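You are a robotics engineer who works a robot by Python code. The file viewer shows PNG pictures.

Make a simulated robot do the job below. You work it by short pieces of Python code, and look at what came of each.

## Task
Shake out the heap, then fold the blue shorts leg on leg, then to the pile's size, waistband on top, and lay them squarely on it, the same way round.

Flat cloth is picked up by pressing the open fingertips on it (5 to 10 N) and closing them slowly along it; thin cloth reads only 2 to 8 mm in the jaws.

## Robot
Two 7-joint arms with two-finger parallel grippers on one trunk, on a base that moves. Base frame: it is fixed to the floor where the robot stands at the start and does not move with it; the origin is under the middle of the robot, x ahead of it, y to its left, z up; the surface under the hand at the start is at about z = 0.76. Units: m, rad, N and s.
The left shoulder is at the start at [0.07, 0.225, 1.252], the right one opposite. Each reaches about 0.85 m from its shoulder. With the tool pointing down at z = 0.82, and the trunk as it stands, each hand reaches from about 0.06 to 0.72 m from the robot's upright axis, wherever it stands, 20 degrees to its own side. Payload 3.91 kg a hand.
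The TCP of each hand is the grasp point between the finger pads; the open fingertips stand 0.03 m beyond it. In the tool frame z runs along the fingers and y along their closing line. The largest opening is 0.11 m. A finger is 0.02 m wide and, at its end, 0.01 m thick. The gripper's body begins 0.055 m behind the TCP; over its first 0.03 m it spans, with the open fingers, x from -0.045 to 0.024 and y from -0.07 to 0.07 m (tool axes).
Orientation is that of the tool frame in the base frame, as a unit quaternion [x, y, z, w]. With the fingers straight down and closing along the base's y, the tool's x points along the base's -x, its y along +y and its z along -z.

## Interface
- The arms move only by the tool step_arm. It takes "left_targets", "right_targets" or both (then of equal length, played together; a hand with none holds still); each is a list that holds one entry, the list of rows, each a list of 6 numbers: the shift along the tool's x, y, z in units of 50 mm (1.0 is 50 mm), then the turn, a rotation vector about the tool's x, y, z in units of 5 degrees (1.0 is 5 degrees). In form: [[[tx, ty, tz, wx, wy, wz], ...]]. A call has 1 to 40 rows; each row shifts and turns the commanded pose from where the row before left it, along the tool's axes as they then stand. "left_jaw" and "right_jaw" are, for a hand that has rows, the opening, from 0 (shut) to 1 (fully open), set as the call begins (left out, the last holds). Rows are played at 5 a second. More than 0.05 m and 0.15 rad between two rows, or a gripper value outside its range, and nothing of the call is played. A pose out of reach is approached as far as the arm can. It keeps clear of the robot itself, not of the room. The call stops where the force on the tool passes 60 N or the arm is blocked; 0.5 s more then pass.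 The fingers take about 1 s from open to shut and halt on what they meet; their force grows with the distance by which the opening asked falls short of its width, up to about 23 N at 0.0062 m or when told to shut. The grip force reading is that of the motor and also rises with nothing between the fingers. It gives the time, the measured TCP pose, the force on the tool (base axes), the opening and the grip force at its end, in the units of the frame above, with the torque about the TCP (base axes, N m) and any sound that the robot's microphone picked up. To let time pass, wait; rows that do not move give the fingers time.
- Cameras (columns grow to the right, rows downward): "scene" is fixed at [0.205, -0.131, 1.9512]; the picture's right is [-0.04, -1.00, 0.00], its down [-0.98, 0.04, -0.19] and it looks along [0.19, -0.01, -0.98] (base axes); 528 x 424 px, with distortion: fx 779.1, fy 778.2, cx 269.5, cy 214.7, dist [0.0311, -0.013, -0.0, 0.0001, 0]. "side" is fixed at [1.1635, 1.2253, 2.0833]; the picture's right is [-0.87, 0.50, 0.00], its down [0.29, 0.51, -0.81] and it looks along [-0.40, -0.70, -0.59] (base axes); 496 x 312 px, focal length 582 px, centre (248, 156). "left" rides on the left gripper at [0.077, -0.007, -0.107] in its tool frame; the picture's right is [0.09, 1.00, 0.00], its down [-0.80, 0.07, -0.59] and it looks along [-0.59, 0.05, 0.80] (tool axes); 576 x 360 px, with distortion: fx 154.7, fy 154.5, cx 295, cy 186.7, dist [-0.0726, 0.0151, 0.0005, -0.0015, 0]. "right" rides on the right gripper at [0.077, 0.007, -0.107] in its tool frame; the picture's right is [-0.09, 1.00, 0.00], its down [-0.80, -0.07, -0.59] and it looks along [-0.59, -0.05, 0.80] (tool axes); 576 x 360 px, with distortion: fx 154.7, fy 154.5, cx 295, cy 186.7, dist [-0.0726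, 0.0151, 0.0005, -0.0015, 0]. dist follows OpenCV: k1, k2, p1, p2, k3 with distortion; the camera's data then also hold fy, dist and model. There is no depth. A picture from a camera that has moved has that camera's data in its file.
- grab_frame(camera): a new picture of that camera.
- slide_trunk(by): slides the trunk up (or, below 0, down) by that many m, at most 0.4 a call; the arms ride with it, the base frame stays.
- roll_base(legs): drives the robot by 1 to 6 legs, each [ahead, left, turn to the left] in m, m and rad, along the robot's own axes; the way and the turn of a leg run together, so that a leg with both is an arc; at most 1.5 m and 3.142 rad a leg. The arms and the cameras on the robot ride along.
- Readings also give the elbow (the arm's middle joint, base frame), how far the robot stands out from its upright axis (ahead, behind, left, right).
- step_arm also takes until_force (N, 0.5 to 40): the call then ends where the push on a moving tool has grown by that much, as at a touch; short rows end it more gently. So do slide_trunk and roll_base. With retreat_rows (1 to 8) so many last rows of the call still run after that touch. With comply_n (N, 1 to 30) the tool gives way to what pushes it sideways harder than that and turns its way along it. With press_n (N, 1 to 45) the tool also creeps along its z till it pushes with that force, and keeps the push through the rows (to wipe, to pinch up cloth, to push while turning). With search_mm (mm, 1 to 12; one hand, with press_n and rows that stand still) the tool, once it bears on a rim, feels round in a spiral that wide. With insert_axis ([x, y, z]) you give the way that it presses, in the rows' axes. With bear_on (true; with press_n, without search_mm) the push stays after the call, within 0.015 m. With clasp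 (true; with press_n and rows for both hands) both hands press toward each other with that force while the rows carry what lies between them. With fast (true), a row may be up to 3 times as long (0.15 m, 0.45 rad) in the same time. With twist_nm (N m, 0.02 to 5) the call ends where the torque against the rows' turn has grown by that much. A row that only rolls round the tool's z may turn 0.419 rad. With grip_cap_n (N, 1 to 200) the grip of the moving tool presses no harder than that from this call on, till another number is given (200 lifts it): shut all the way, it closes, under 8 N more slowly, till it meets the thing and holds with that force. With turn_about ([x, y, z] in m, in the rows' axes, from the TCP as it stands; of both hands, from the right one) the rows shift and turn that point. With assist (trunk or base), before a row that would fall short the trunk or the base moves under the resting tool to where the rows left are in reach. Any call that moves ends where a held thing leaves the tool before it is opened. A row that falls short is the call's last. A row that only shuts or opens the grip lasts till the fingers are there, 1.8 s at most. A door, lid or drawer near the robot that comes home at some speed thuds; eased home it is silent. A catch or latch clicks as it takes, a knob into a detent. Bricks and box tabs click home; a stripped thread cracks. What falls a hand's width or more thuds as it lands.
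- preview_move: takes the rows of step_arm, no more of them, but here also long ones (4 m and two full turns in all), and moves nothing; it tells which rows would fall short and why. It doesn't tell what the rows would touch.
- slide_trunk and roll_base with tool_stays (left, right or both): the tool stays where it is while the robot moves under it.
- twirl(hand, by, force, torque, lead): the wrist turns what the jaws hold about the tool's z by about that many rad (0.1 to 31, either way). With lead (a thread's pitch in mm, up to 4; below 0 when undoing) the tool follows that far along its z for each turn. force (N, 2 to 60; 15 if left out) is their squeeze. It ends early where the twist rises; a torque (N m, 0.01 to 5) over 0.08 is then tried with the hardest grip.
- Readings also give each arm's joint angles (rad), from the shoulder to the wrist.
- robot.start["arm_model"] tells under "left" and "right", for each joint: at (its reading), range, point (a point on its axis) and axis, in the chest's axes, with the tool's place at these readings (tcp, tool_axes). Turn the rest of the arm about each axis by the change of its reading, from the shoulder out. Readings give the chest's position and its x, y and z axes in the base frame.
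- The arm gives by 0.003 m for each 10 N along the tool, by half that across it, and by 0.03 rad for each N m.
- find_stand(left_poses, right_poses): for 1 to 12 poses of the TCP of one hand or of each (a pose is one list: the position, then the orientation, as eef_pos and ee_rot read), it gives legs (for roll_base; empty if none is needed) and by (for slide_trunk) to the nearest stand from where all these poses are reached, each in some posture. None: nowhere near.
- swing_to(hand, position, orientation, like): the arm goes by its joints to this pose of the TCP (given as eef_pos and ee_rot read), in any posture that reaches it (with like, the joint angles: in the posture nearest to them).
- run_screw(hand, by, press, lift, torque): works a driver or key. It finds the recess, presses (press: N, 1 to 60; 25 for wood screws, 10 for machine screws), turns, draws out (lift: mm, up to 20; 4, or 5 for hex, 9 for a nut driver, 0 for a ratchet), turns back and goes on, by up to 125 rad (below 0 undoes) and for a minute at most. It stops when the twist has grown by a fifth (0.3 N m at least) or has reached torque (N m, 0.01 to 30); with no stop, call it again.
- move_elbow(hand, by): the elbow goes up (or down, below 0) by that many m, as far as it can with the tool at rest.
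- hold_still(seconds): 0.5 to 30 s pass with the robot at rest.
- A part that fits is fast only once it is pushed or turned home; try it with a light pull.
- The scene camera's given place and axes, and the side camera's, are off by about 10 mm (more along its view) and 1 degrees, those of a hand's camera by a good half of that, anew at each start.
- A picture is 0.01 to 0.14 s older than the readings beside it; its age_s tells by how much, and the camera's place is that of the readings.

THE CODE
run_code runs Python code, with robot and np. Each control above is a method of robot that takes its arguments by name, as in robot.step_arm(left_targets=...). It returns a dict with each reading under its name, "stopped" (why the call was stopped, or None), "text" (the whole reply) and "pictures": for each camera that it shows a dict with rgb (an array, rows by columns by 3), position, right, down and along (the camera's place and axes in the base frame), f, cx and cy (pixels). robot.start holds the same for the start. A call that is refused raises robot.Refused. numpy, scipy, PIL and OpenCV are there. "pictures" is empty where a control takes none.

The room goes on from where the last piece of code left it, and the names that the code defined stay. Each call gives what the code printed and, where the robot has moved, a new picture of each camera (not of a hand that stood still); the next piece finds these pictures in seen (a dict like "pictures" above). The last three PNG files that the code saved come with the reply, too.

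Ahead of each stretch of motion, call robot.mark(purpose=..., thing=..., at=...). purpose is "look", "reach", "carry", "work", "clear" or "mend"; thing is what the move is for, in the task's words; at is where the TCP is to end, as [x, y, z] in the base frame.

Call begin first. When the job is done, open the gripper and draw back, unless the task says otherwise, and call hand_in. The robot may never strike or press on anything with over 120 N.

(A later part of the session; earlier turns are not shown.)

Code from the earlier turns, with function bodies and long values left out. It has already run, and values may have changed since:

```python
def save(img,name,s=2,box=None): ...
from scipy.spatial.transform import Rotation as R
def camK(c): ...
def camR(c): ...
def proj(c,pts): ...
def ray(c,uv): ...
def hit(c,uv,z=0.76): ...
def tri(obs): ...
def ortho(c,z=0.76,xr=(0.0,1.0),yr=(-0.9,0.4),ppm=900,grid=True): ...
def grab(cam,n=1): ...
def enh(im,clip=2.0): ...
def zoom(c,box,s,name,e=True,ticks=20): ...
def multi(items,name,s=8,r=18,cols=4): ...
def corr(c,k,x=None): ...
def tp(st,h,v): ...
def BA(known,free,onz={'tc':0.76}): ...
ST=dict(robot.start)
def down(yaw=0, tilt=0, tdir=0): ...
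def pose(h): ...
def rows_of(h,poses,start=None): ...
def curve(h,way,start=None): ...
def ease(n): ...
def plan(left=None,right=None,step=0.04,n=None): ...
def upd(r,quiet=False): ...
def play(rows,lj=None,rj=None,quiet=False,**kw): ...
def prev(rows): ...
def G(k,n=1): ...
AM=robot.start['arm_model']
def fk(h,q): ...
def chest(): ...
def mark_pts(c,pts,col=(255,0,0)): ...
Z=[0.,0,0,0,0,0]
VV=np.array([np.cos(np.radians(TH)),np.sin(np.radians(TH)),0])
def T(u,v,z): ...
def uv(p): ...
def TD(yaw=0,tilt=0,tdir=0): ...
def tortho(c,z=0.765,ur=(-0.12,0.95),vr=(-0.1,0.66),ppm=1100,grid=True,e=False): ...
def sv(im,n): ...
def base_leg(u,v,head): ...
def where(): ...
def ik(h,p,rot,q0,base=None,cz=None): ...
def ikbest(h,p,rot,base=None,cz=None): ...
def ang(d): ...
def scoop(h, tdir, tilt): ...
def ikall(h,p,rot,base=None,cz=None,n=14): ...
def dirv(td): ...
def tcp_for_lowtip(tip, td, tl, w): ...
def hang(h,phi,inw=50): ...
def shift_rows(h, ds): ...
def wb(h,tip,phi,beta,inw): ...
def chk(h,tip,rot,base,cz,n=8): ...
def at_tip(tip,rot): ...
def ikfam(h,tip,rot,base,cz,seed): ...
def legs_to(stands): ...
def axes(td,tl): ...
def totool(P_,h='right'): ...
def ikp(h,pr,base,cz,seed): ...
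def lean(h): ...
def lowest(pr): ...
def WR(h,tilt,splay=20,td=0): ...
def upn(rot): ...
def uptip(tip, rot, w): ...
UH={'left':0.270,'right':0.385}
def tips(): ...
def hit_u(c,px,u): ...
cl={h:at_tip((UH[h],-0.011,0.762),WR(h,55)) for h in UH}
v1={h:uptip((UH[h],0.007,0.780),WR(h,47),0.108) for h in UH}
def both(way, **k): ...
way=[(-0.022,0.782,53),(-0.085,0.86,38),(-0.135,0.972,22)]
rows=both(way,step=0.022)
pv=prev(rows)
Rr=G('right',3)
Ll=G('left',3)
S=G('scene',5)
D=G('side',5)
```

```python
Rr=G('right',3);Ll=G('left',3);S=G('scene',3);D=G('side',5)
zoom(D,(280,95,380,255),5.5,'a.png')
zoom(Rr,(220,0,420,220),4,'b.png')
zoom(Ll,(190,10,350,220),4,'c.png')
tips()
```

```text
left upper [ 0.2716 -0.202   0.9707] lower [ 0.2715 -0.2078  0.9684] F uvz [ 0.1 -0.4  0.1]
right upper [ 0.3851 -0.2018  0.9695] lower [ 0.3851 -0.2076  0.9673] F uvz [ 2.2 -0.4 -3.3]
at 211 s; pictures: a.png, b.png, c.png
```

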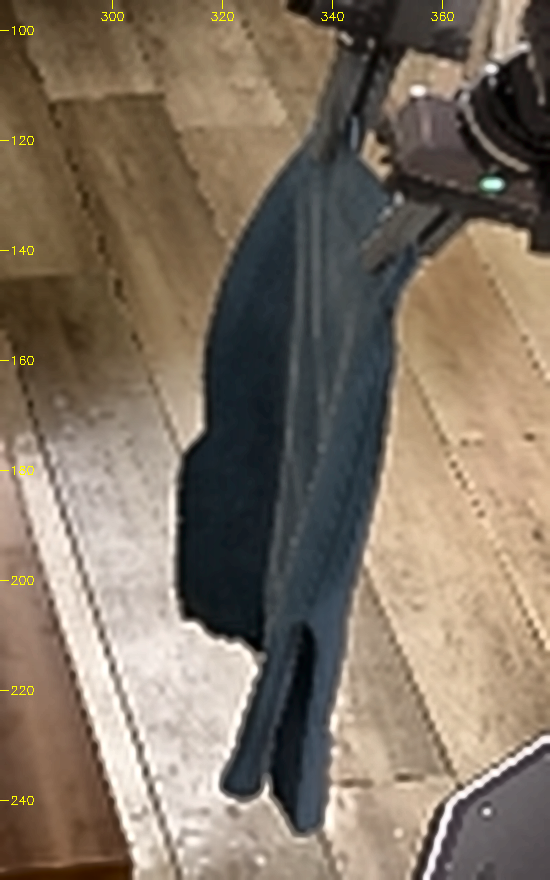

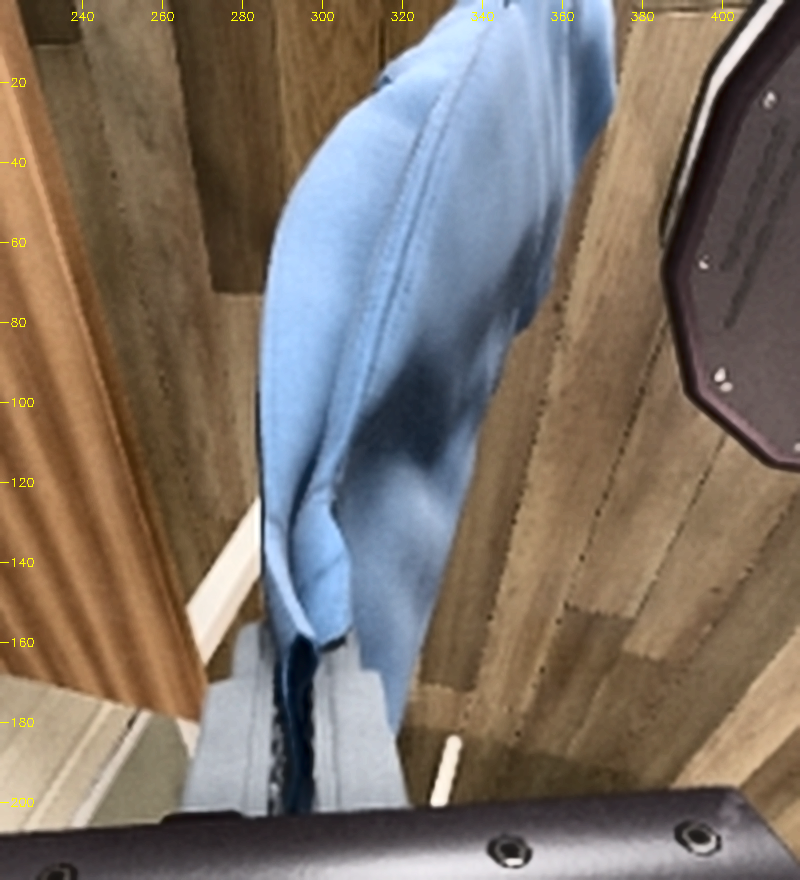

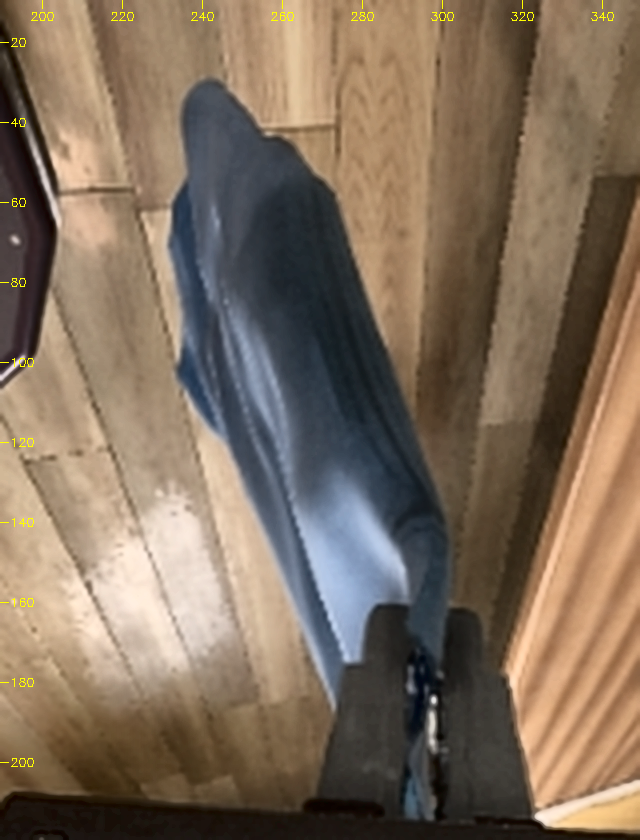

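```python
for a,b in[((335,245),(241,30)),((324,239),(258,45)),((335,209),(250,36))]:
    r=tri([(D,a),(Ll,b)]);print(a,r if not isinstance(r,tuple) else (uv(r[0]).round(3),r[1:]))
for u in(0.46,0.49):print(hit_u(D,(313,207),u).round(3),hit_u(D,(313,178),u).round(3))
for u in(0.22,0.24):print(hit_u(D,(335,245),u).round(3),hit_u(D,(324,239),u).round(3),hit_u(D,(335,209),u).round(3))
for cz in(1.2115,1.30):
  print('cz',cz)
  for h in('left',):
    q=ST[h+'_joint angles'];u=UH[h]
    B0=(0.324,-0.593,0);B1=(0.324,-0.43,0);B2=(0.324,-0.32,0)
    for nm,pr,B in[('m',at_tip((u,-0.15,1.10),WR(h,38)),B0),('up',at_tip((u,-0.08,1.25),WR(h,50)),B0),('fw',at_tip((u,0.15,1.24),WR(h,45)),B1),('dn',at_tip((u,0.05,1.12),WR(h,30)),B1),
                 ('apex',at_tip((u,-0.04,1.0),WR(h,15)),B1),('a1',at_tip((u,0.13,0.90),WR(h,-3)),B2),('end',at_tip((u,0.21,0.79),WR(h,-25)),B2)]:
        q,s=ikp(h,pr,B,cz,q);print(' ',h,nm,s)
```

```text
(335, 245) (array([ 0.236, -0.19 ,  0.524]), ([array([-0.3, -0.1]), array([-0.5, -0.4])],))
(324, 239) (array([ 0.265, -0.153,  0.535]), ([array([-0.6, -0.3]), array([-0.8, -0.7])],))
(335, 209) (array([ 0.223, -0.183,  0.708]), ([array([3.7, 1.6]), array([7.5, 5.5])],))
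[ 0.46  -0.162  0.522] [ 0.46  -0.151  0.673]
[ 0.49  -0.171  0.494] [ 0.49  -0.161  0.648]
[ 0.22  -0.185  0.541] [ 0.22  -0.14   0.578] [ 0.22  -0.168  0.721]
[ 0.24  -0.192  0.52 ] [ 0.24  -0.147  0.558] [ 0.24  -0.175  0.702]
cz 1.2115
  left m e0.000 [1.82, 0.83, -1.32, 2.39, -1.38, -0.2, 1.46] el [-0.11, -0.31, 1.27]
  left up e0.000 [2.03, 0.75, -1.23, 2.08, -1.42, -0.12, 1.24] el [-0.09, -0.32, 1.32]
  left fw e0.000 [1.98, 0.67, -1.3, 1.79, -1.36, -0.1, 1.04] el [-0.07, -0.13, 1.32]
  left dn e0.000 [1.83, 0.78, -1.3, 2.14, -1.4, -0.02, 1.32] el [-0.1, -0.14, 1.28]
  left apex e0.000 [1.62, 0.83, -1.39, 2.34, -1.34, -0.05, 1.47] el [-0.11, -0.14, 1.23]
  left a1 e0.000 [1.46, 0.68, -1.54, 1.81, -1.26, 0.1, 1.13] el [-0.08, -0.0, 1.18]
  left end e0.000 [1.38, -0.06, -2.15, 0.41, -1.36, 0.94, 0.56] el [0.13, 0.04, 1.14]
cz 1.3
  left m e0.000 [1.62, 0.87, -1.49, 2.41, -1.21, -0.5, 1.33] el [-0.12, -0.31, 1.31]
  left up e0.000 [1.85, 0.82, -1.31, 2.23, -1.31, -0.33, 1.24] el [-0.11, -0.31, 1.37]
  left fw e0.000 [1.8, 0.75, -1.35, 1.94, -1.23, -0.27, 1.03] el [-0.09, -0.13, 1.36]
  left dn e0.000 [1.64, 0.82, -1.4, 2.2, -1.26, -0.25, 1.25] el [-0.11, -0.14, 1.32]
  left apex e0.000 [1.42, 0.85, -1.54, 2.29, -1.17, -0.31, 1.3] el [-0.11, -0.15, 1.27]
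  left a1 e0.000 [1.3, 0.65, -1.62, 1.69, -1.11, -0.01, 1.01] el [-0.07, -0.01, 1.23]
  left end e0.001 [1.24, -0.11, -2.53, 0.36, -0.73, 1.18, 1.04] el [0.14, 0.03, 1.19]
at 211 s; pictures: none, as the robot has not moved
```

```python
robot.mark(purpose='mend',thing='blue shorts, legs back onto the table',at=at_tip((UH['left'],0.08,1.265),WR('left',45))[0].tolist())
rows=both([(-0.155,1.10,36),(-0.085,1.265,45)],step=0.032)
print(len(rows['left']))
pv=prev(rows)
if 'every row' in pv['text']:
    play(rows,quiet=True);tips()
    upd(robot.roll_base(legs=legs_to([(0.326,-0.43,0.4)])));where();tips()
D=G('side',1)
zoom(D,(190,40,350,240),4.5,'a.png')
```

```text
11
every row is in reach
left upper [ 0.2705 -0.0837  1.2667] lower [ 0.2705 -0.0881  1.2623] F uvz [ 0.3 -0.3  0.6]
right upper [ 0.3853 -0.0839  1.2675] lower [ 0.3853 -0.0883  1.2631] F uvz [ 4.   0.1 -3.5]
t 216.8 stopped None
  left [0.3211, -0.0738, 1.2839] F [-1.2, -0.1, 2.5] w 0.0062 gf 7.9 q [2.374, 0.759, -1.555, 2.025, -1.253, 0.127, 1.285]
  right [0.2718, -0.1998, 1.2839] F [-1.3, -1.2, -3.9] w 0.0062 gf 15.1 q [2.412, 0.787, -1.592, 2.046, -1.241, 0.14, 1.292]
base uv [ 0.328 -0.43 ] head 0.4 chest z 1.2108 L [0.262 0.06  1.284] R [0.397 0.06  1.284]
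left upper [0.272  0.0823 1.2661] lower [0.272  0.0779 1.2617] F uvz [ 0.5 -1.1  2.5]
right upper [0.3869 0.0821 1.2661] lower [0.3869 0.0777 1.2617] F uvz [ 1.6 -0.8 -3.9]
at 218 s; pictures: scene, right, left, side, a.png
```

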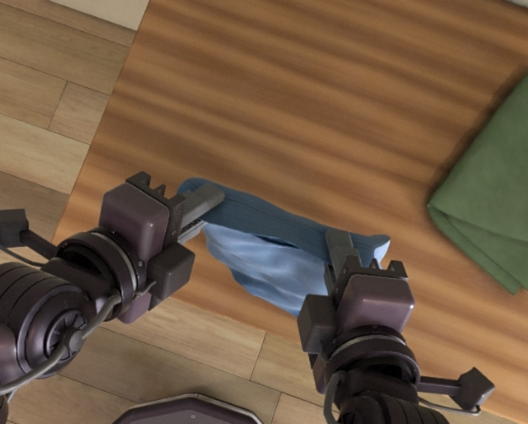

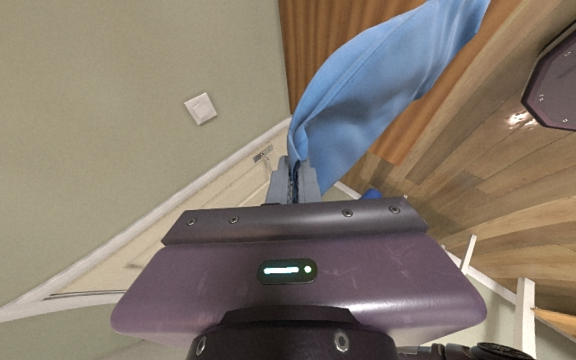

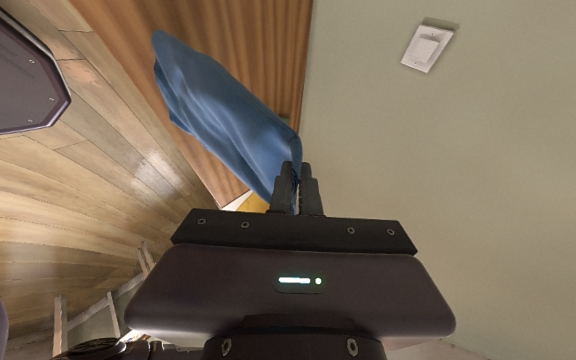

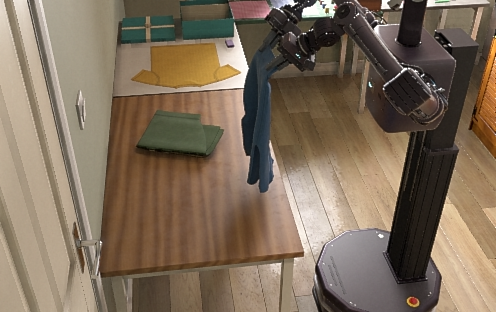

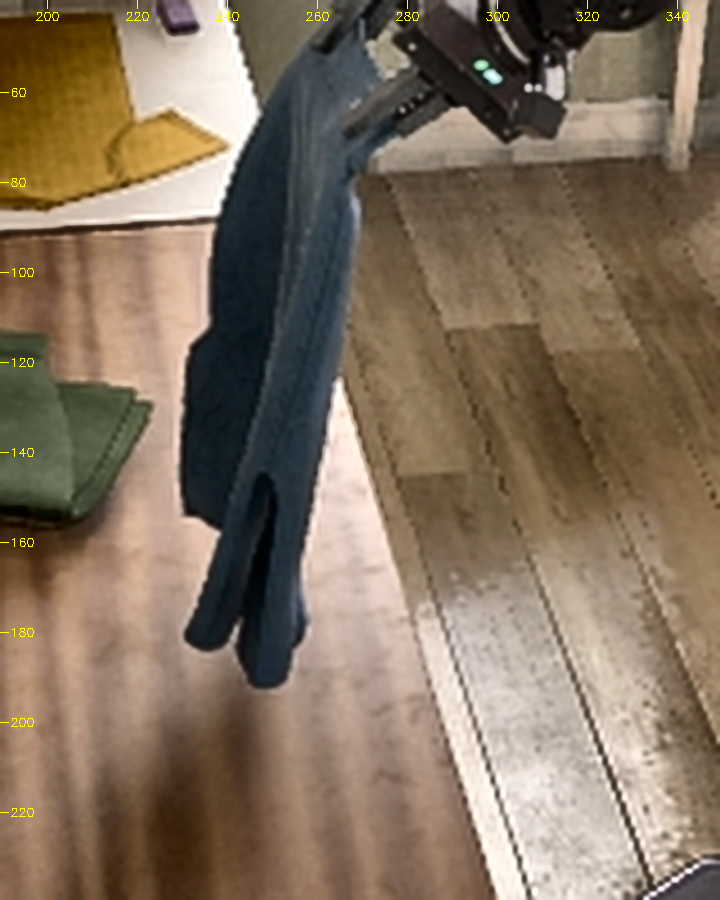

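```python
robot.mark(purpose='work',thing='blue shorts, crosswise fold',at=at_tip((UH['left'],0.045,1.135),WR('left',30))[0].tolist())
seq=[(0.087,1.264,45),(0.102,1.263,45),(0.120,1.261,44),(0.138,1.258,44),(0.154,1.254,43),(0.165,1.248,42),(0.168,1.241,41),(0.163,1.231,40),(0.152,1.219,39),(0.137,1.206,38),(0.120,1.192,36),(0.102,1.178,35),(0.084,1.164,33),(0.067,1.151,32),(0.054,1.141,31),(0.047,1.135,30)]
def seqrows(seq): return {h:rows_of(h,[at_tip((UH[h],v,z),WR(h,t)) for v,z,t in seq]) for h in UH}
rows=seqrows(seq)
pv=prev(rows)
if 'every row' in pv['text']:
    play(rows);tips()
S=G('scene',2);D=G('side',2)
zoom(D,(190,60,330,240),5,'a.png')
sv(tortho(S,0.77,(0.12,0.62),(-0.14,0.36),1600,e=True),'c.png')
```

```text
every row is in reach
t 223.6 stopped None
  left [0.2964, -0.0621, 1.1603] F [-2.1, 1.0, 1.5] w 0.0062 gf 8.4 q [2.185, 0.812, -1.623, 2.168, -1.196, 0.129, 1.379]
  right [0.2467, -0.1883, 1.1598] F [-0.4, -3.3, -2.8] w 0.0062 gf 15.1 q [2.215, 0.827, -1.651, 2.182, -1.189, 0.136, 1.398]
left upper [0.2702 0.0497 1.1375] lower [0.2702 0.0444 1.1344] F uvz [-0.2 -2.3  1.5]
right upper [0.3852 0.0492 1.1369] lower [0.3852 0.0438 1.1338] F uvz [ 3.2  0.8 -2.8]
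at 224 s; pictures: scene, right, left, side, a.png, c.png
```

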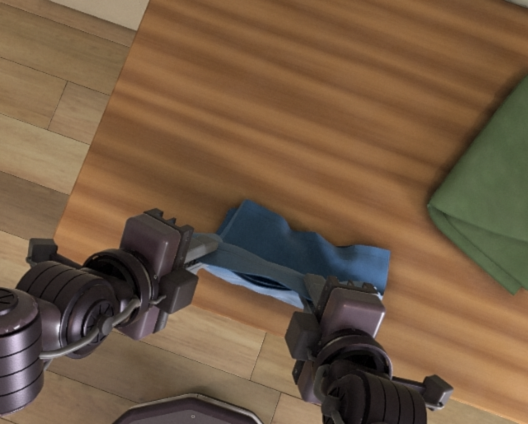

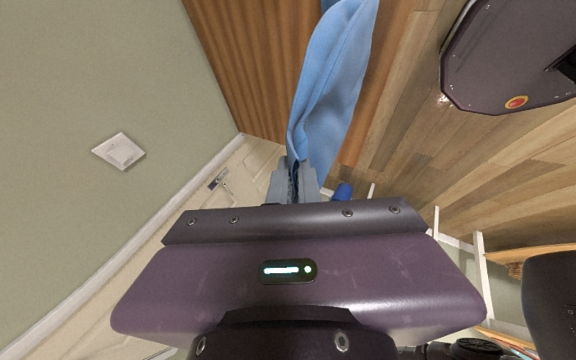

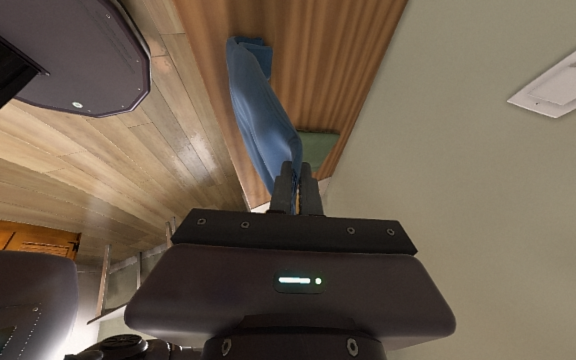

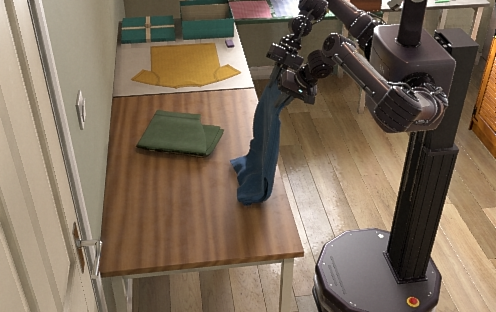

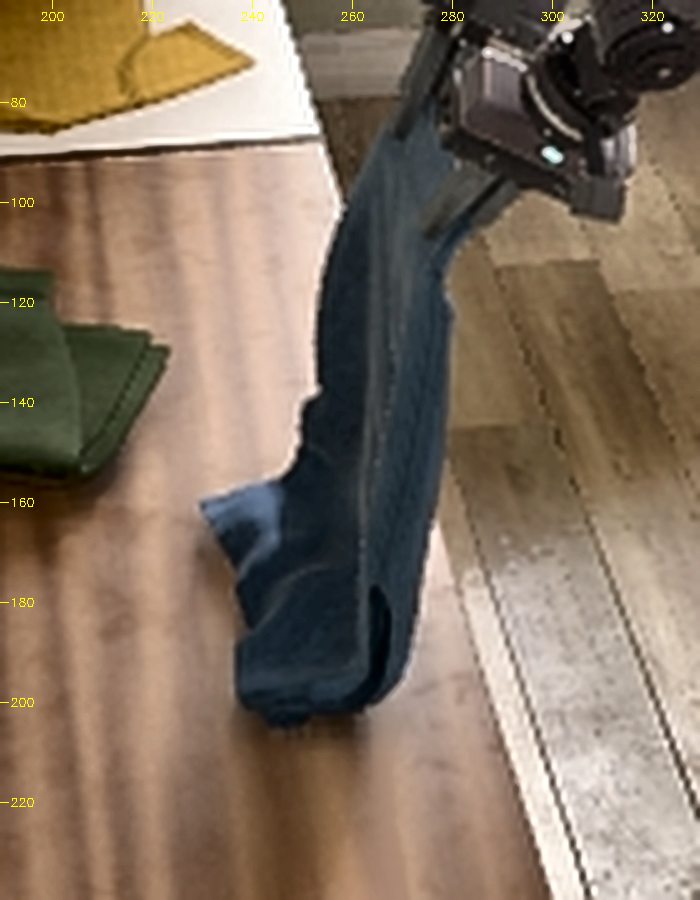

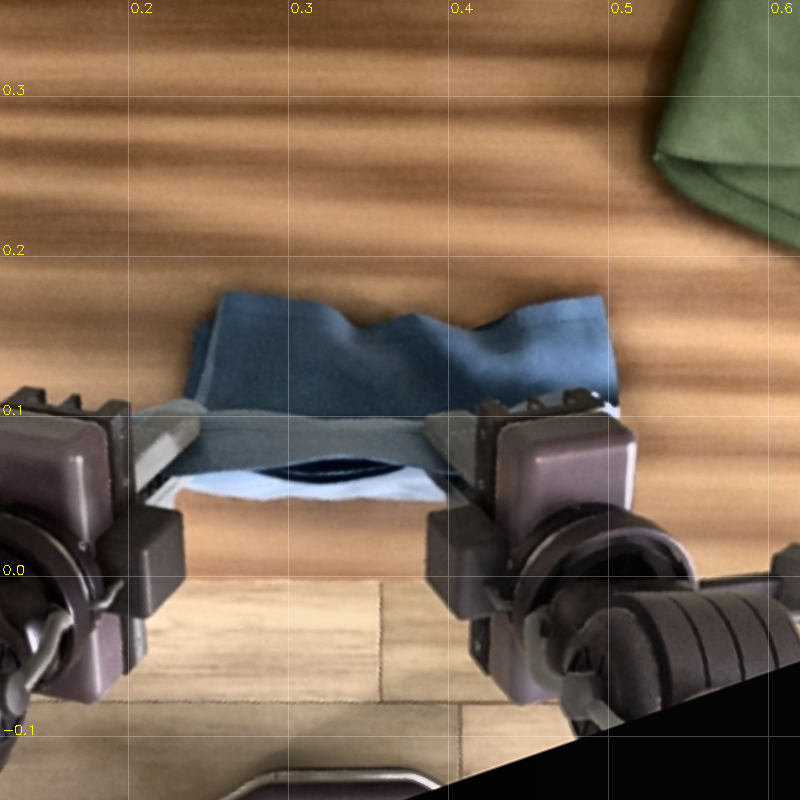

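```python
S=G('scene',6);D=G('side',8);Ll=G('left',6)
zoom(D,(222,145,282,212),13,'a.png',ticks=10)
zoom(Ll,(210,25,300,115),10,'b.png',ticks=10)
zoom(S,(200,185,410,310),5,'c.png')
```

```text
at 224 s; pictures: a.png, b.png, c.png
```

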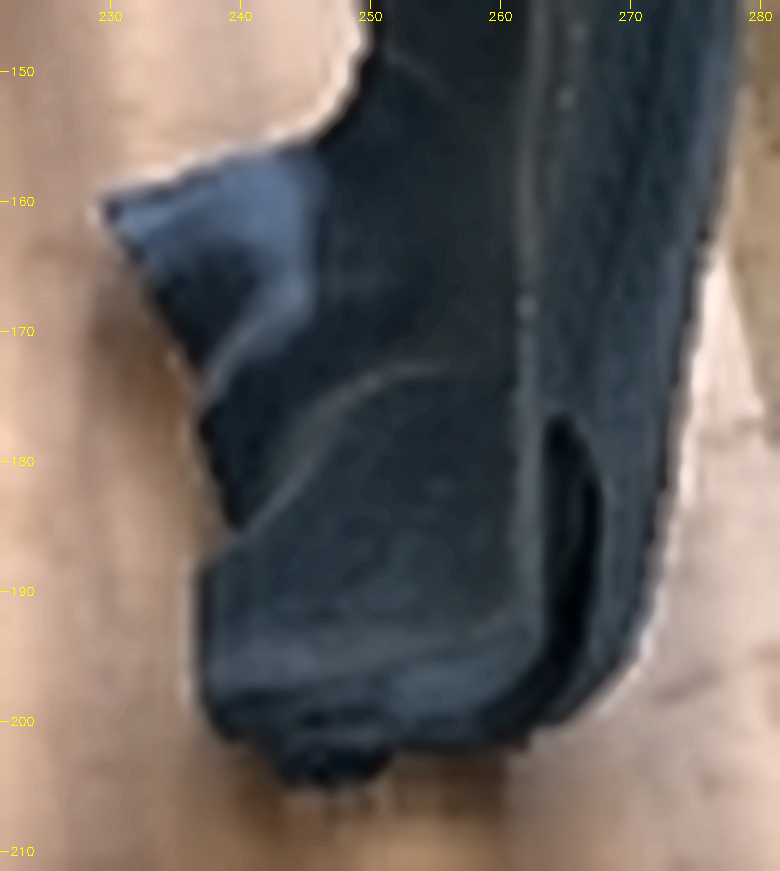

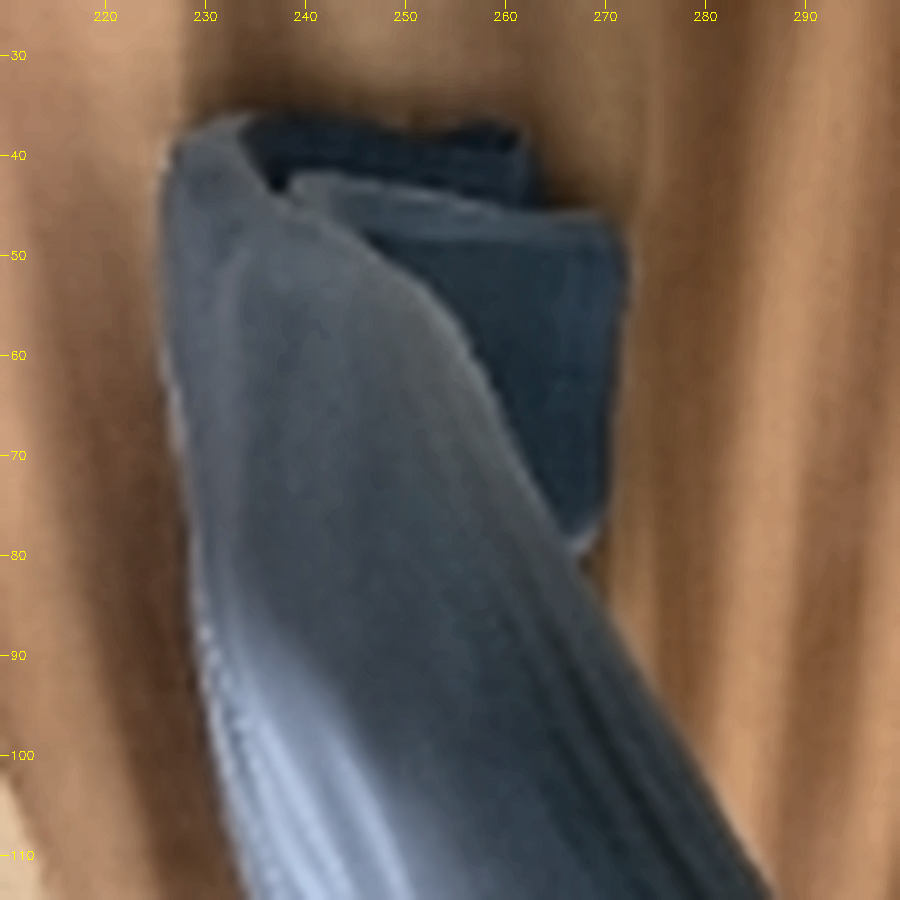

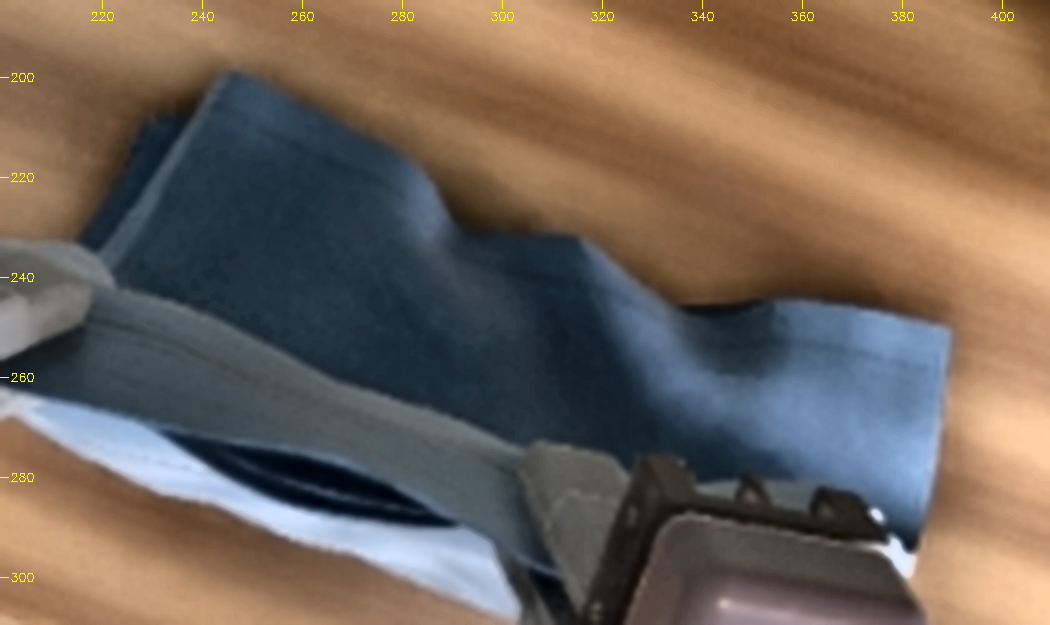

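```python
robot.mark(purpose='work',thing='blue shorts, crosswise fold',at=at_tip((UH['left'],-0.052,1.022),WR('left',15))[0].tolist())
rows=both([(-0.018,1.09,23),(-0.052,1.022,15)],step=0.018)
pv=prev(rows)
if 'every row' in pv['text']:
    play(rows);tips()
S=G('scene',3);D=G('side',3);Ll=G('left',3)
zoom(D,(210,90,340,230),6,'a.png')
zoom(Ll,(230,20,400,200),5,'b.png')
sv(tortho(S,0.77,(0.12,0.62),(-0.14,0.36),1600,e=True),'c.png')
```

```text
every row is in reach
t 226.4 stopped None
  left [0.2094, -0.028, 1.0491] F [-0.8, 0.7, 0.3] w 0.0062 gf 8.1 q [2.023, 0.864, -1.693, 2.417, -1.141, 0.096, 1.578]
  right [0.1617, -0.1547, 1.049] F [-0.7, -2.9, -2.3] w 0.0062 gf 15.1 q [2.066, 0.876, -1.738, 2.429, -1.117, 0.096, 1.588]
left upper [ 0.2699 -0.0501  1.0227] lower [ 0.2699 -0.0561  1.0211] F uvz [-0.4 -1.   0.3]
right upper [ 0.3847 -0.0485  1.0227] lower [ 0.3847 -0.0544  1.021 ] F uvz [ 3.   0.4 -2.3]
at 227 s; pictures: scene, right, left, side, a.png, b.png, c.png
```

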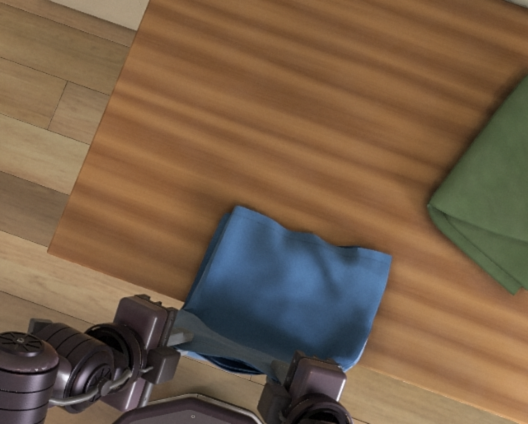

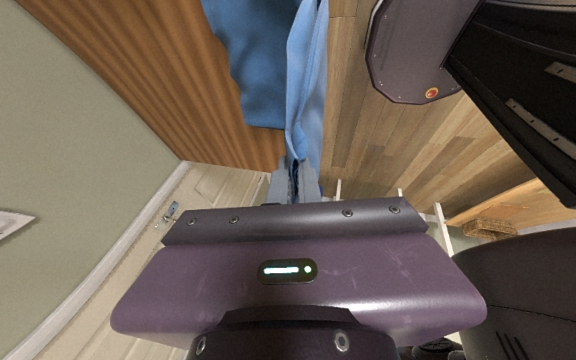

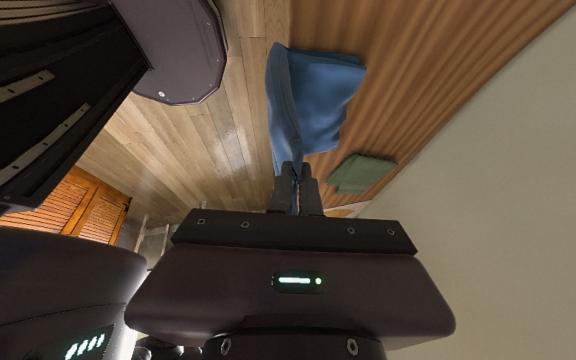

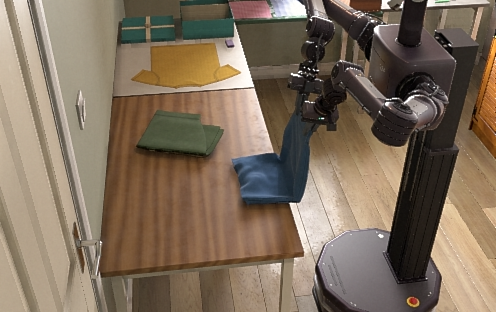

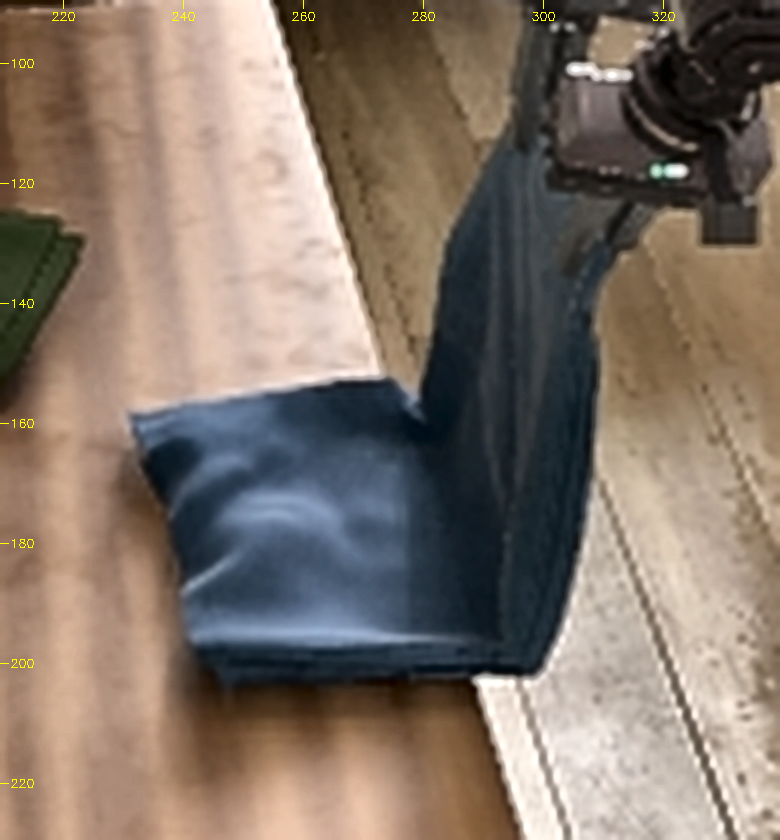

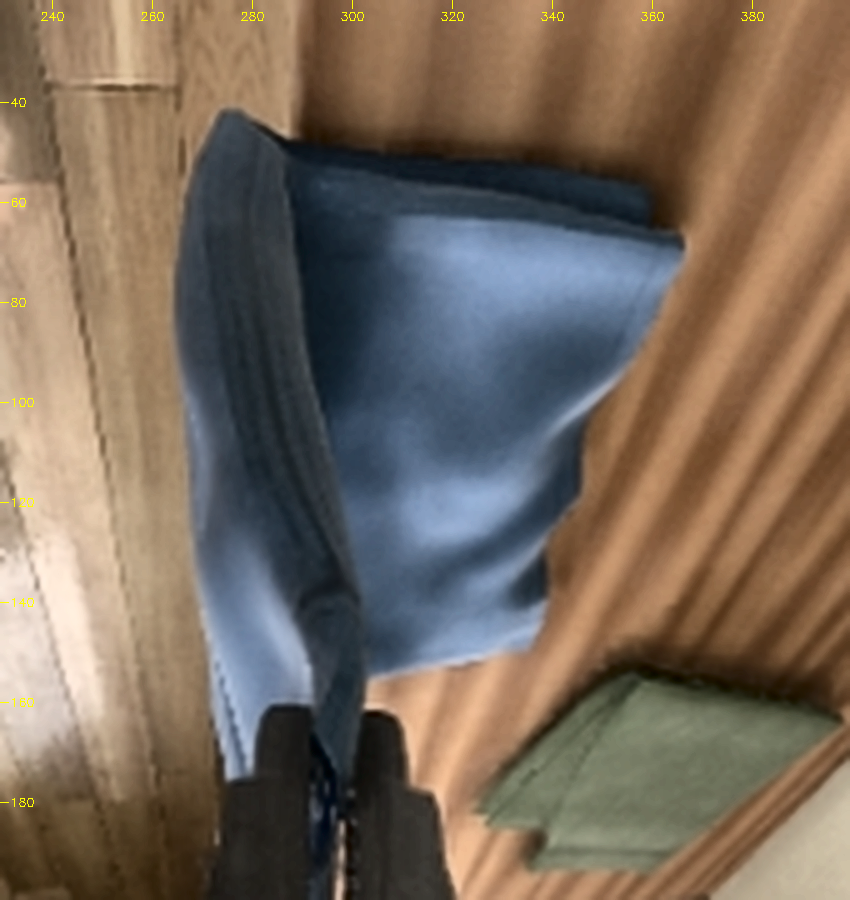

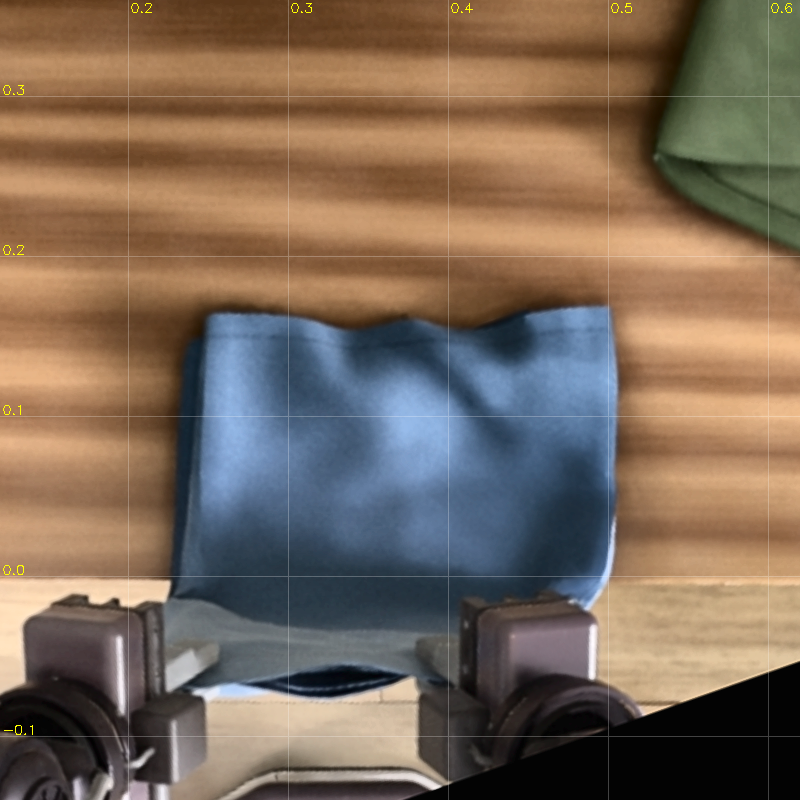

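```python
robot.mark(purpose='work',thing='blue shorts, crosswise fold',at=at_tip((UH['left'],0.208,0.79),WR('left',-15))[0].tolist())
upd(robot.roll_base(legs=[[0.075,0,0]]),True);where();tips()
rows=both([(0.09,0.97,6),(0.155,0.90,-4),(0.195,0.835,-11),(0.208,0.790,-15)],step=0.024)
pv=prev(rows)
if 'every row' in pv['text']:
    play(rows);tips()
S=G('scene',3);D=G('side',3);Ll=G('left',3);Rr=G('right',3)
zoom(D,(190,110,330,230),6,'a.png')
sv(np.hstack([enh(Ll['rgb'][0:240,100:400]),enh(Rr['rgb'][0:240,190:490])]).repeat(2,0).repeat(2,1),'b.png')
sv(tortho(S,0.78,(0.12,0.62),(-0.14,0.36),1600,e=True),'c.png')
```

```text
base uv [ 0.326 -0.356] head 0.4 chest z 1.2106 L [0.259 0.013 1.049] R [0.394 0.014 1.049]
left upper [0.269  0.0237 1.0225] lower [0.269  0.0178 1.0209] F uvz [ 0.9 -1.  -0.2]
right upper [0.3843 0.0247 1.0226] lower [0.3843 0.0187 1.0209] F uvz [ 2.6  1.1 -1.6]
every row is in reach
t 232.8 stopped None
  left [0.4675, -0.1289, 0.8172] F [-1.7, -0.2, -0.3] w 0.0062 gf 8.1 q [1.494, 0.14, -2.101, 0.805, -1.03, 0.731, 0.833]
  right [0.4187, -0.2549, 0.8172] F [0.8, -1.1, 0.6] w 0.0062 gf 14.7 q [1.511, 0.185, -2.117, 0.867, -0.986, 0.723, 0.878]
left upper [0.2703 0.2064 0.7908] lower [0.2703 0.2124 0.7892] F uvz [ 0.8 -1.5 -0.3]
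right upper [0.3848 0.2068 0.7908] lower [0.3847 0.2128 0.7892] F uvz [0.7 1.1 0.6]
at 233 s; pictures: scene, right, left, side, a.png, b.png, c.png
```

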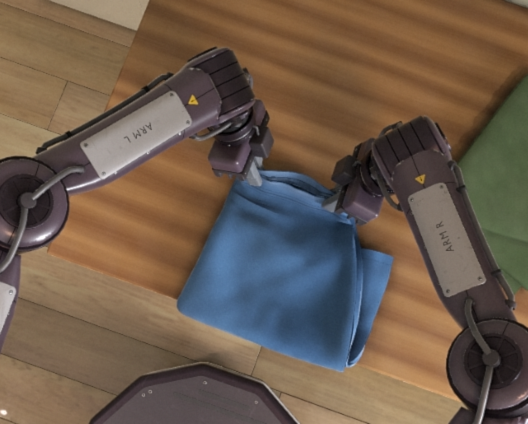

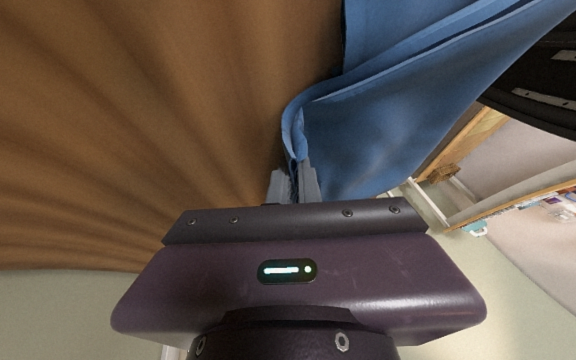

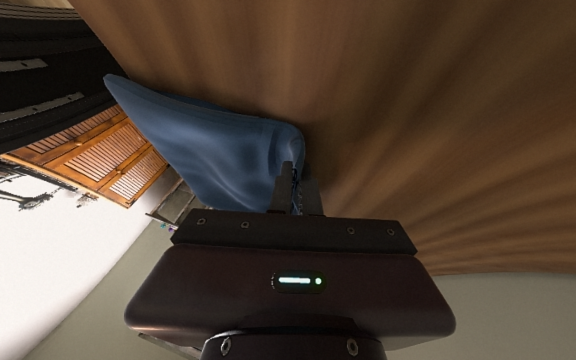

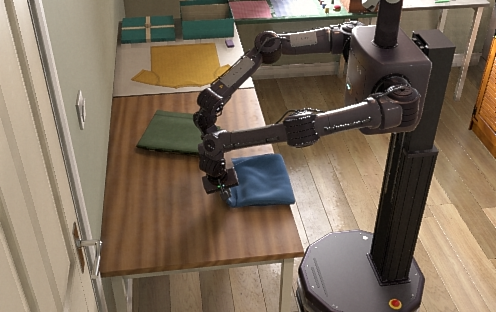

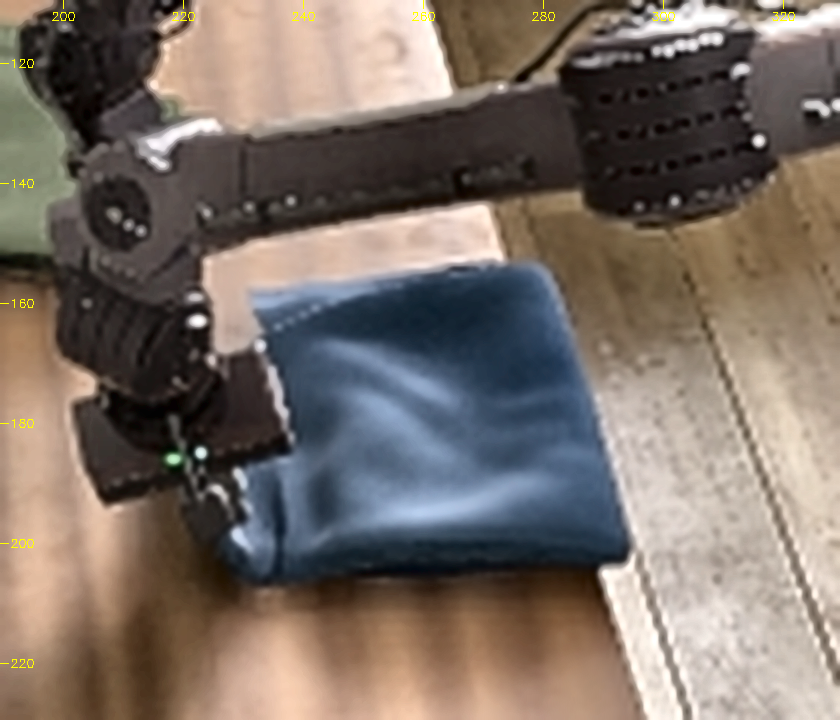

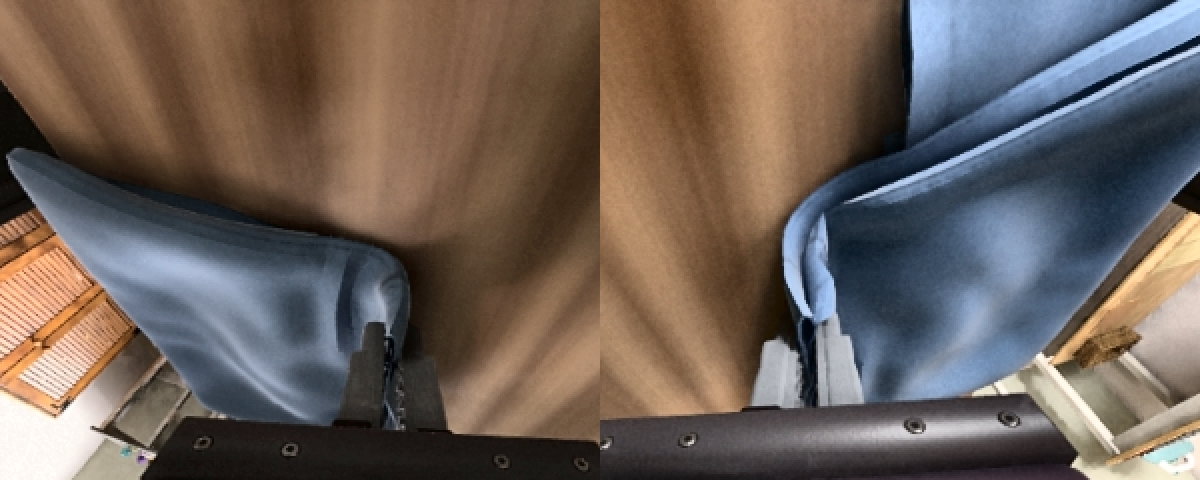

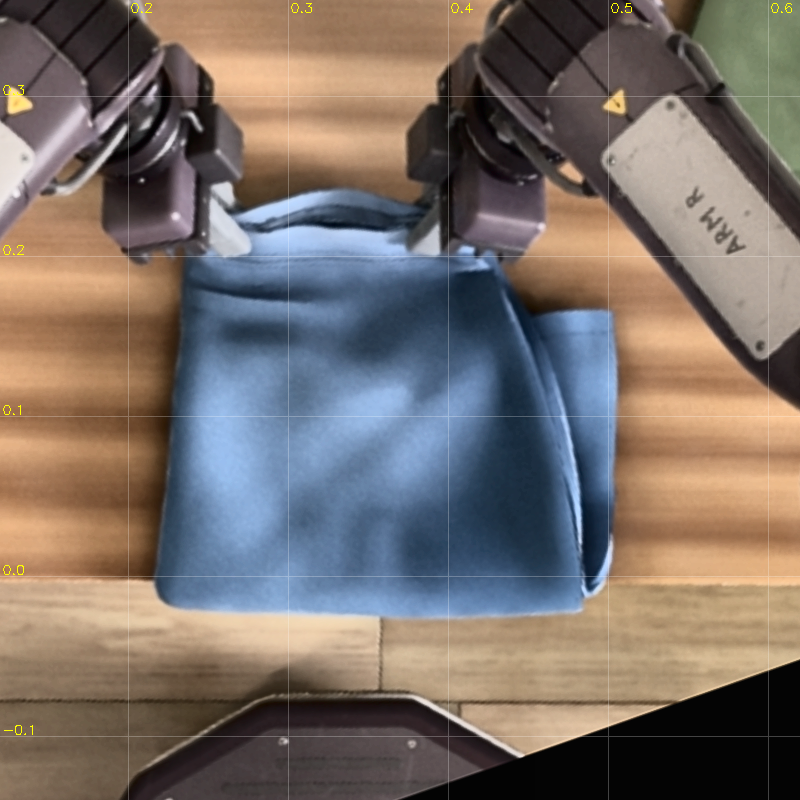

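```python
def NR(h,tilt,skew,td):
    sg=-1 if h=='left' else 1
    return TD(sg*90+td,tilt,td)*R.from_euler('y',-sg*skew,degrees=True)
TDW=-108.3;Wd=dirv(TDW)
FIN={'left':np.array([0.624,0.464]),'right':np.array([0.570,0.292])}
def layposes(h,sk,tl=(70,55,40)):
    out=[]
    for (d,z),t in zip([(0.215,1.06),(0.11,0.94),(0.0,0.812)],tl):
        p=FIN[h]+d*Wd;out.append(at_tip((p[0],p[1],z),NR(h,t,sk,TDW)))
    return out
lo_,hi_=np.array(AM['left']['range']).T
def score(h,B,cz,sk,tl,seeds):
    best=None
    for s in seeds:
        q=s;es=[];qs=[]
        for pr in layposes(h,sk,tl)[::-1]:
            q,e,el=ik(h,pr[0],pr[1],q,B,cz);es.append(e);qs.append(q)
        qs=np.array(qs);l=lo_.copy();l[1]=-0.3;l[3]=0.3
        mg=np.minimum(qs-l,hi_-qs).min()
        sc=mg-20*max(0,max(es)-0.001)
        if best is None or sc>best[0]:best=(sc,qs)
    return best
seeds={'left':[[1.5,0.2,-2.0,0.9,-0.5,-0.7,0.5],[1.0,0.2,-1.0,0.9,-0.5,-0.7,0.5]],'right':[[1.3,0.1,-1.8,1.1,-0.8,0.8,0.8],[0.8,0.0,-1.0,1.2,-0.5,0.8,0.5]]}
import time,itertools
t0=time.time();res=[]
for bu,bv,hd in itertools.product((0.30,0.36,0.42),(-0.17,),(-10,-20,-30)):
    for cz in(1.21,):
        B=(bu,bv,hd);row=[]
        for h in UH:
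            row.append([round(score(h,B,cz,sk,(70,55,40),seeds[h])[0],2) for sk in(10,25,40)])
        print(B,cz,row)
print(time.time()-t0)
```

```text
(0.3, -0.17, -10) 1.21 [[np.float64(-1.55), np.float64(-1.11), np.float64(-0.97)], [np.float64(-1.86), np.float64(-0.84), np.float64(0.03)]]
(0.3, -0.17, -20) 1.21 [[np.float64(-0.56), np.float64(0.0), np.float64(0.07)], [np.float64(-1.77), np.float64(-0.8), np.float64(0.04)]]
(0.3, -0.17, -30) 1.21 [[np.float64(0.2), np.float64(0.4), np.float64(0.4)], [np.float64(-1.2), np.float64(-0.48), np.float64(0.05)]]
(0.36, -0.17, -10) 1.21 [[np.float64(-0.75), np.float64(-0.08), np.float64(0.03)], [np.float64(-1.82), np.float64(-1.29), np.float64(-0.56)]]
(0.36, -0.17, -20) 1.21 [[np.float64(0.18), np.float64(0.32), np.float64(0.34)], [np.float64(-1.24), np.float64(-0.66), np.float64(-0.46)]]
(0.36, -0.17, -30) 1.21 [[np.float64(0.53), np.float64(0.63), np.float64(0.62)], [np.float64(-1.41), np.float64(-1.01), np.float64(-0.25)]]
(0.42, -0.17, -10) 1.21 [[np.float64(0.08), np.float64(0.24), np.float64(0.28)], [np.float64(-1.19), np.float64(-1.02), np.float64(-1.21)]]
(0.42, -0.17, -20) 1.21 [[np.float64(0.43), np.float64(0.54), np.float64(0.55)], [np.float64(-1.31), np.float64(-1.15), np.float64(-1.11)]]
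(0.42, -0.17, -30) 1.21 [[np.float64(0.74), np.float64(0.83), np.float64(0.81)], [np.float64(-1.98), np.float64(-1.6), np.float64(-0.87)]]
4.081583738327026
at 233 s; pictures: none, as the robot has not moved
```

```python
t0=time.time()
for B in[(0.30,-0.17,-25),(0.30,-0.17,-35),(0.34,-0.17,-25),(0.34,-0.17,-35),(0.26,-0.2,-30),(0.26,-0.2,-40),(0.32,-0.12,-25),(0.34,-0.22,-25),(0.34,-0.22,-35)]:
    for cz in(1.21,1.29):
        row=[[float(round(score('left',B,cz,sk,(70,55,40),seeds['left'])[0],2)) for sk in(20,35)],[float(round(score('right',B,cz,sk,(70,55,40),seeds['right'])[0],2)) for sk in(40,50,60)]]
        print(B,cz,row)
print(time.time()-t0)
print(score('right',(0.30,-0.17,-30),1.21,50,(70,55,40),seeds['right'])[1].round(2))
print(score('left',(0.30,-0.17,-30),1.21,30,(70,55,40),seeds['left'])[1].round(2))
```

```text
(0.3, -0.17, -25) 1.21 [[0.17, 0.25], [0.04, 0.21, 0.17]]
(0.3, -0.17, -25) 1.29 [[0.07, 0.19], [0.07, 0.3, 0.12]]
(0.3, -0.17, -35) 1.21 [[0.54, 0.57], [0.08, 0.29, 0.34]]
(0.3, -0.17, -35) 1.29 [[0.5, 0.52], [0.14, 0.35, 0.22]]
(0.34, -0.17, -25) 1.21 [[0.37, 0.42], [-0.16, 0.1, 0.18]]
(0.34, -0.17, -25) 1.29 [[0.32, 0.37], [0.04, 0.18, 0.04]]
(0.34, -0.17, -35) 1.21 [[0.69, 0.71], [0.04, 0.19, 0.31]]
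(0.34, -0.17, -35) 1.29 [[0.66, 0.67], [0.04, 0.25, 0.07]]
(0.26, -0.2, -30) 1.21 [[-0.24, 0.17], [0.22, 0.39, 0.41]]
(0.26, -0.2, -30) 1.29 [[-0.54, 0.03], [0.25, 0.47, 0.32]]
(0.26, -0.2, -40) 1.21 [[0.43, 0.55], [0.26, 0.36, 0.39]]
(0.26, -0.2, -40) 1.29 [[0.29, 0.49], [0.17, 0.26, 0.29]]
(0.32, -0.12, -25) 1.21 [[0.35, 0.36], [-0.13, 0.1, 0.04]]
(0.32, -0.12, -25) 1.29 [[0.31, 0.33], [0.04, 0.18, 0.05]]
(0.34, -0.22, -25) 1.21 [[0.24, 0.36], [0.04, 0.15, 0.33]]
(0.34, -0.22, -25) 1.29 [[-0.21, 0.3], [0.04, 0.23, 0.15]]
(0.34, -0.22, -35) 1.21 [[0.63, 0.68], [0.05, 0.23, 0.27]]
(0.34, -0.22, -35) 1.29 [[0.41, 0.64], [0.03, 0.14, 0.17]]
1.091191053390503
[[ 1.02  0.25 -1.77  1.6  -0.37 -1.61  1.46]
 [ 1.04  0.58 -1.51  1.95 -0.54 -1.76  1.16]
 [ 1.06  0.87 -1.24  2.15 -0.64 -1.72  0.83]]
[[ 1.22  0.46 -1.7   1.15 -0.33 -0.15 -0.63]
 [ 1.3   0.34 -1.55  1.16 -0.34 -0.15 -0.49]
 [ 1.36  0.11 -1.42  0.99 -0.28 -0.11 -0.4 ]]
at 233 s; pictures: none, as the robot has not moved
```

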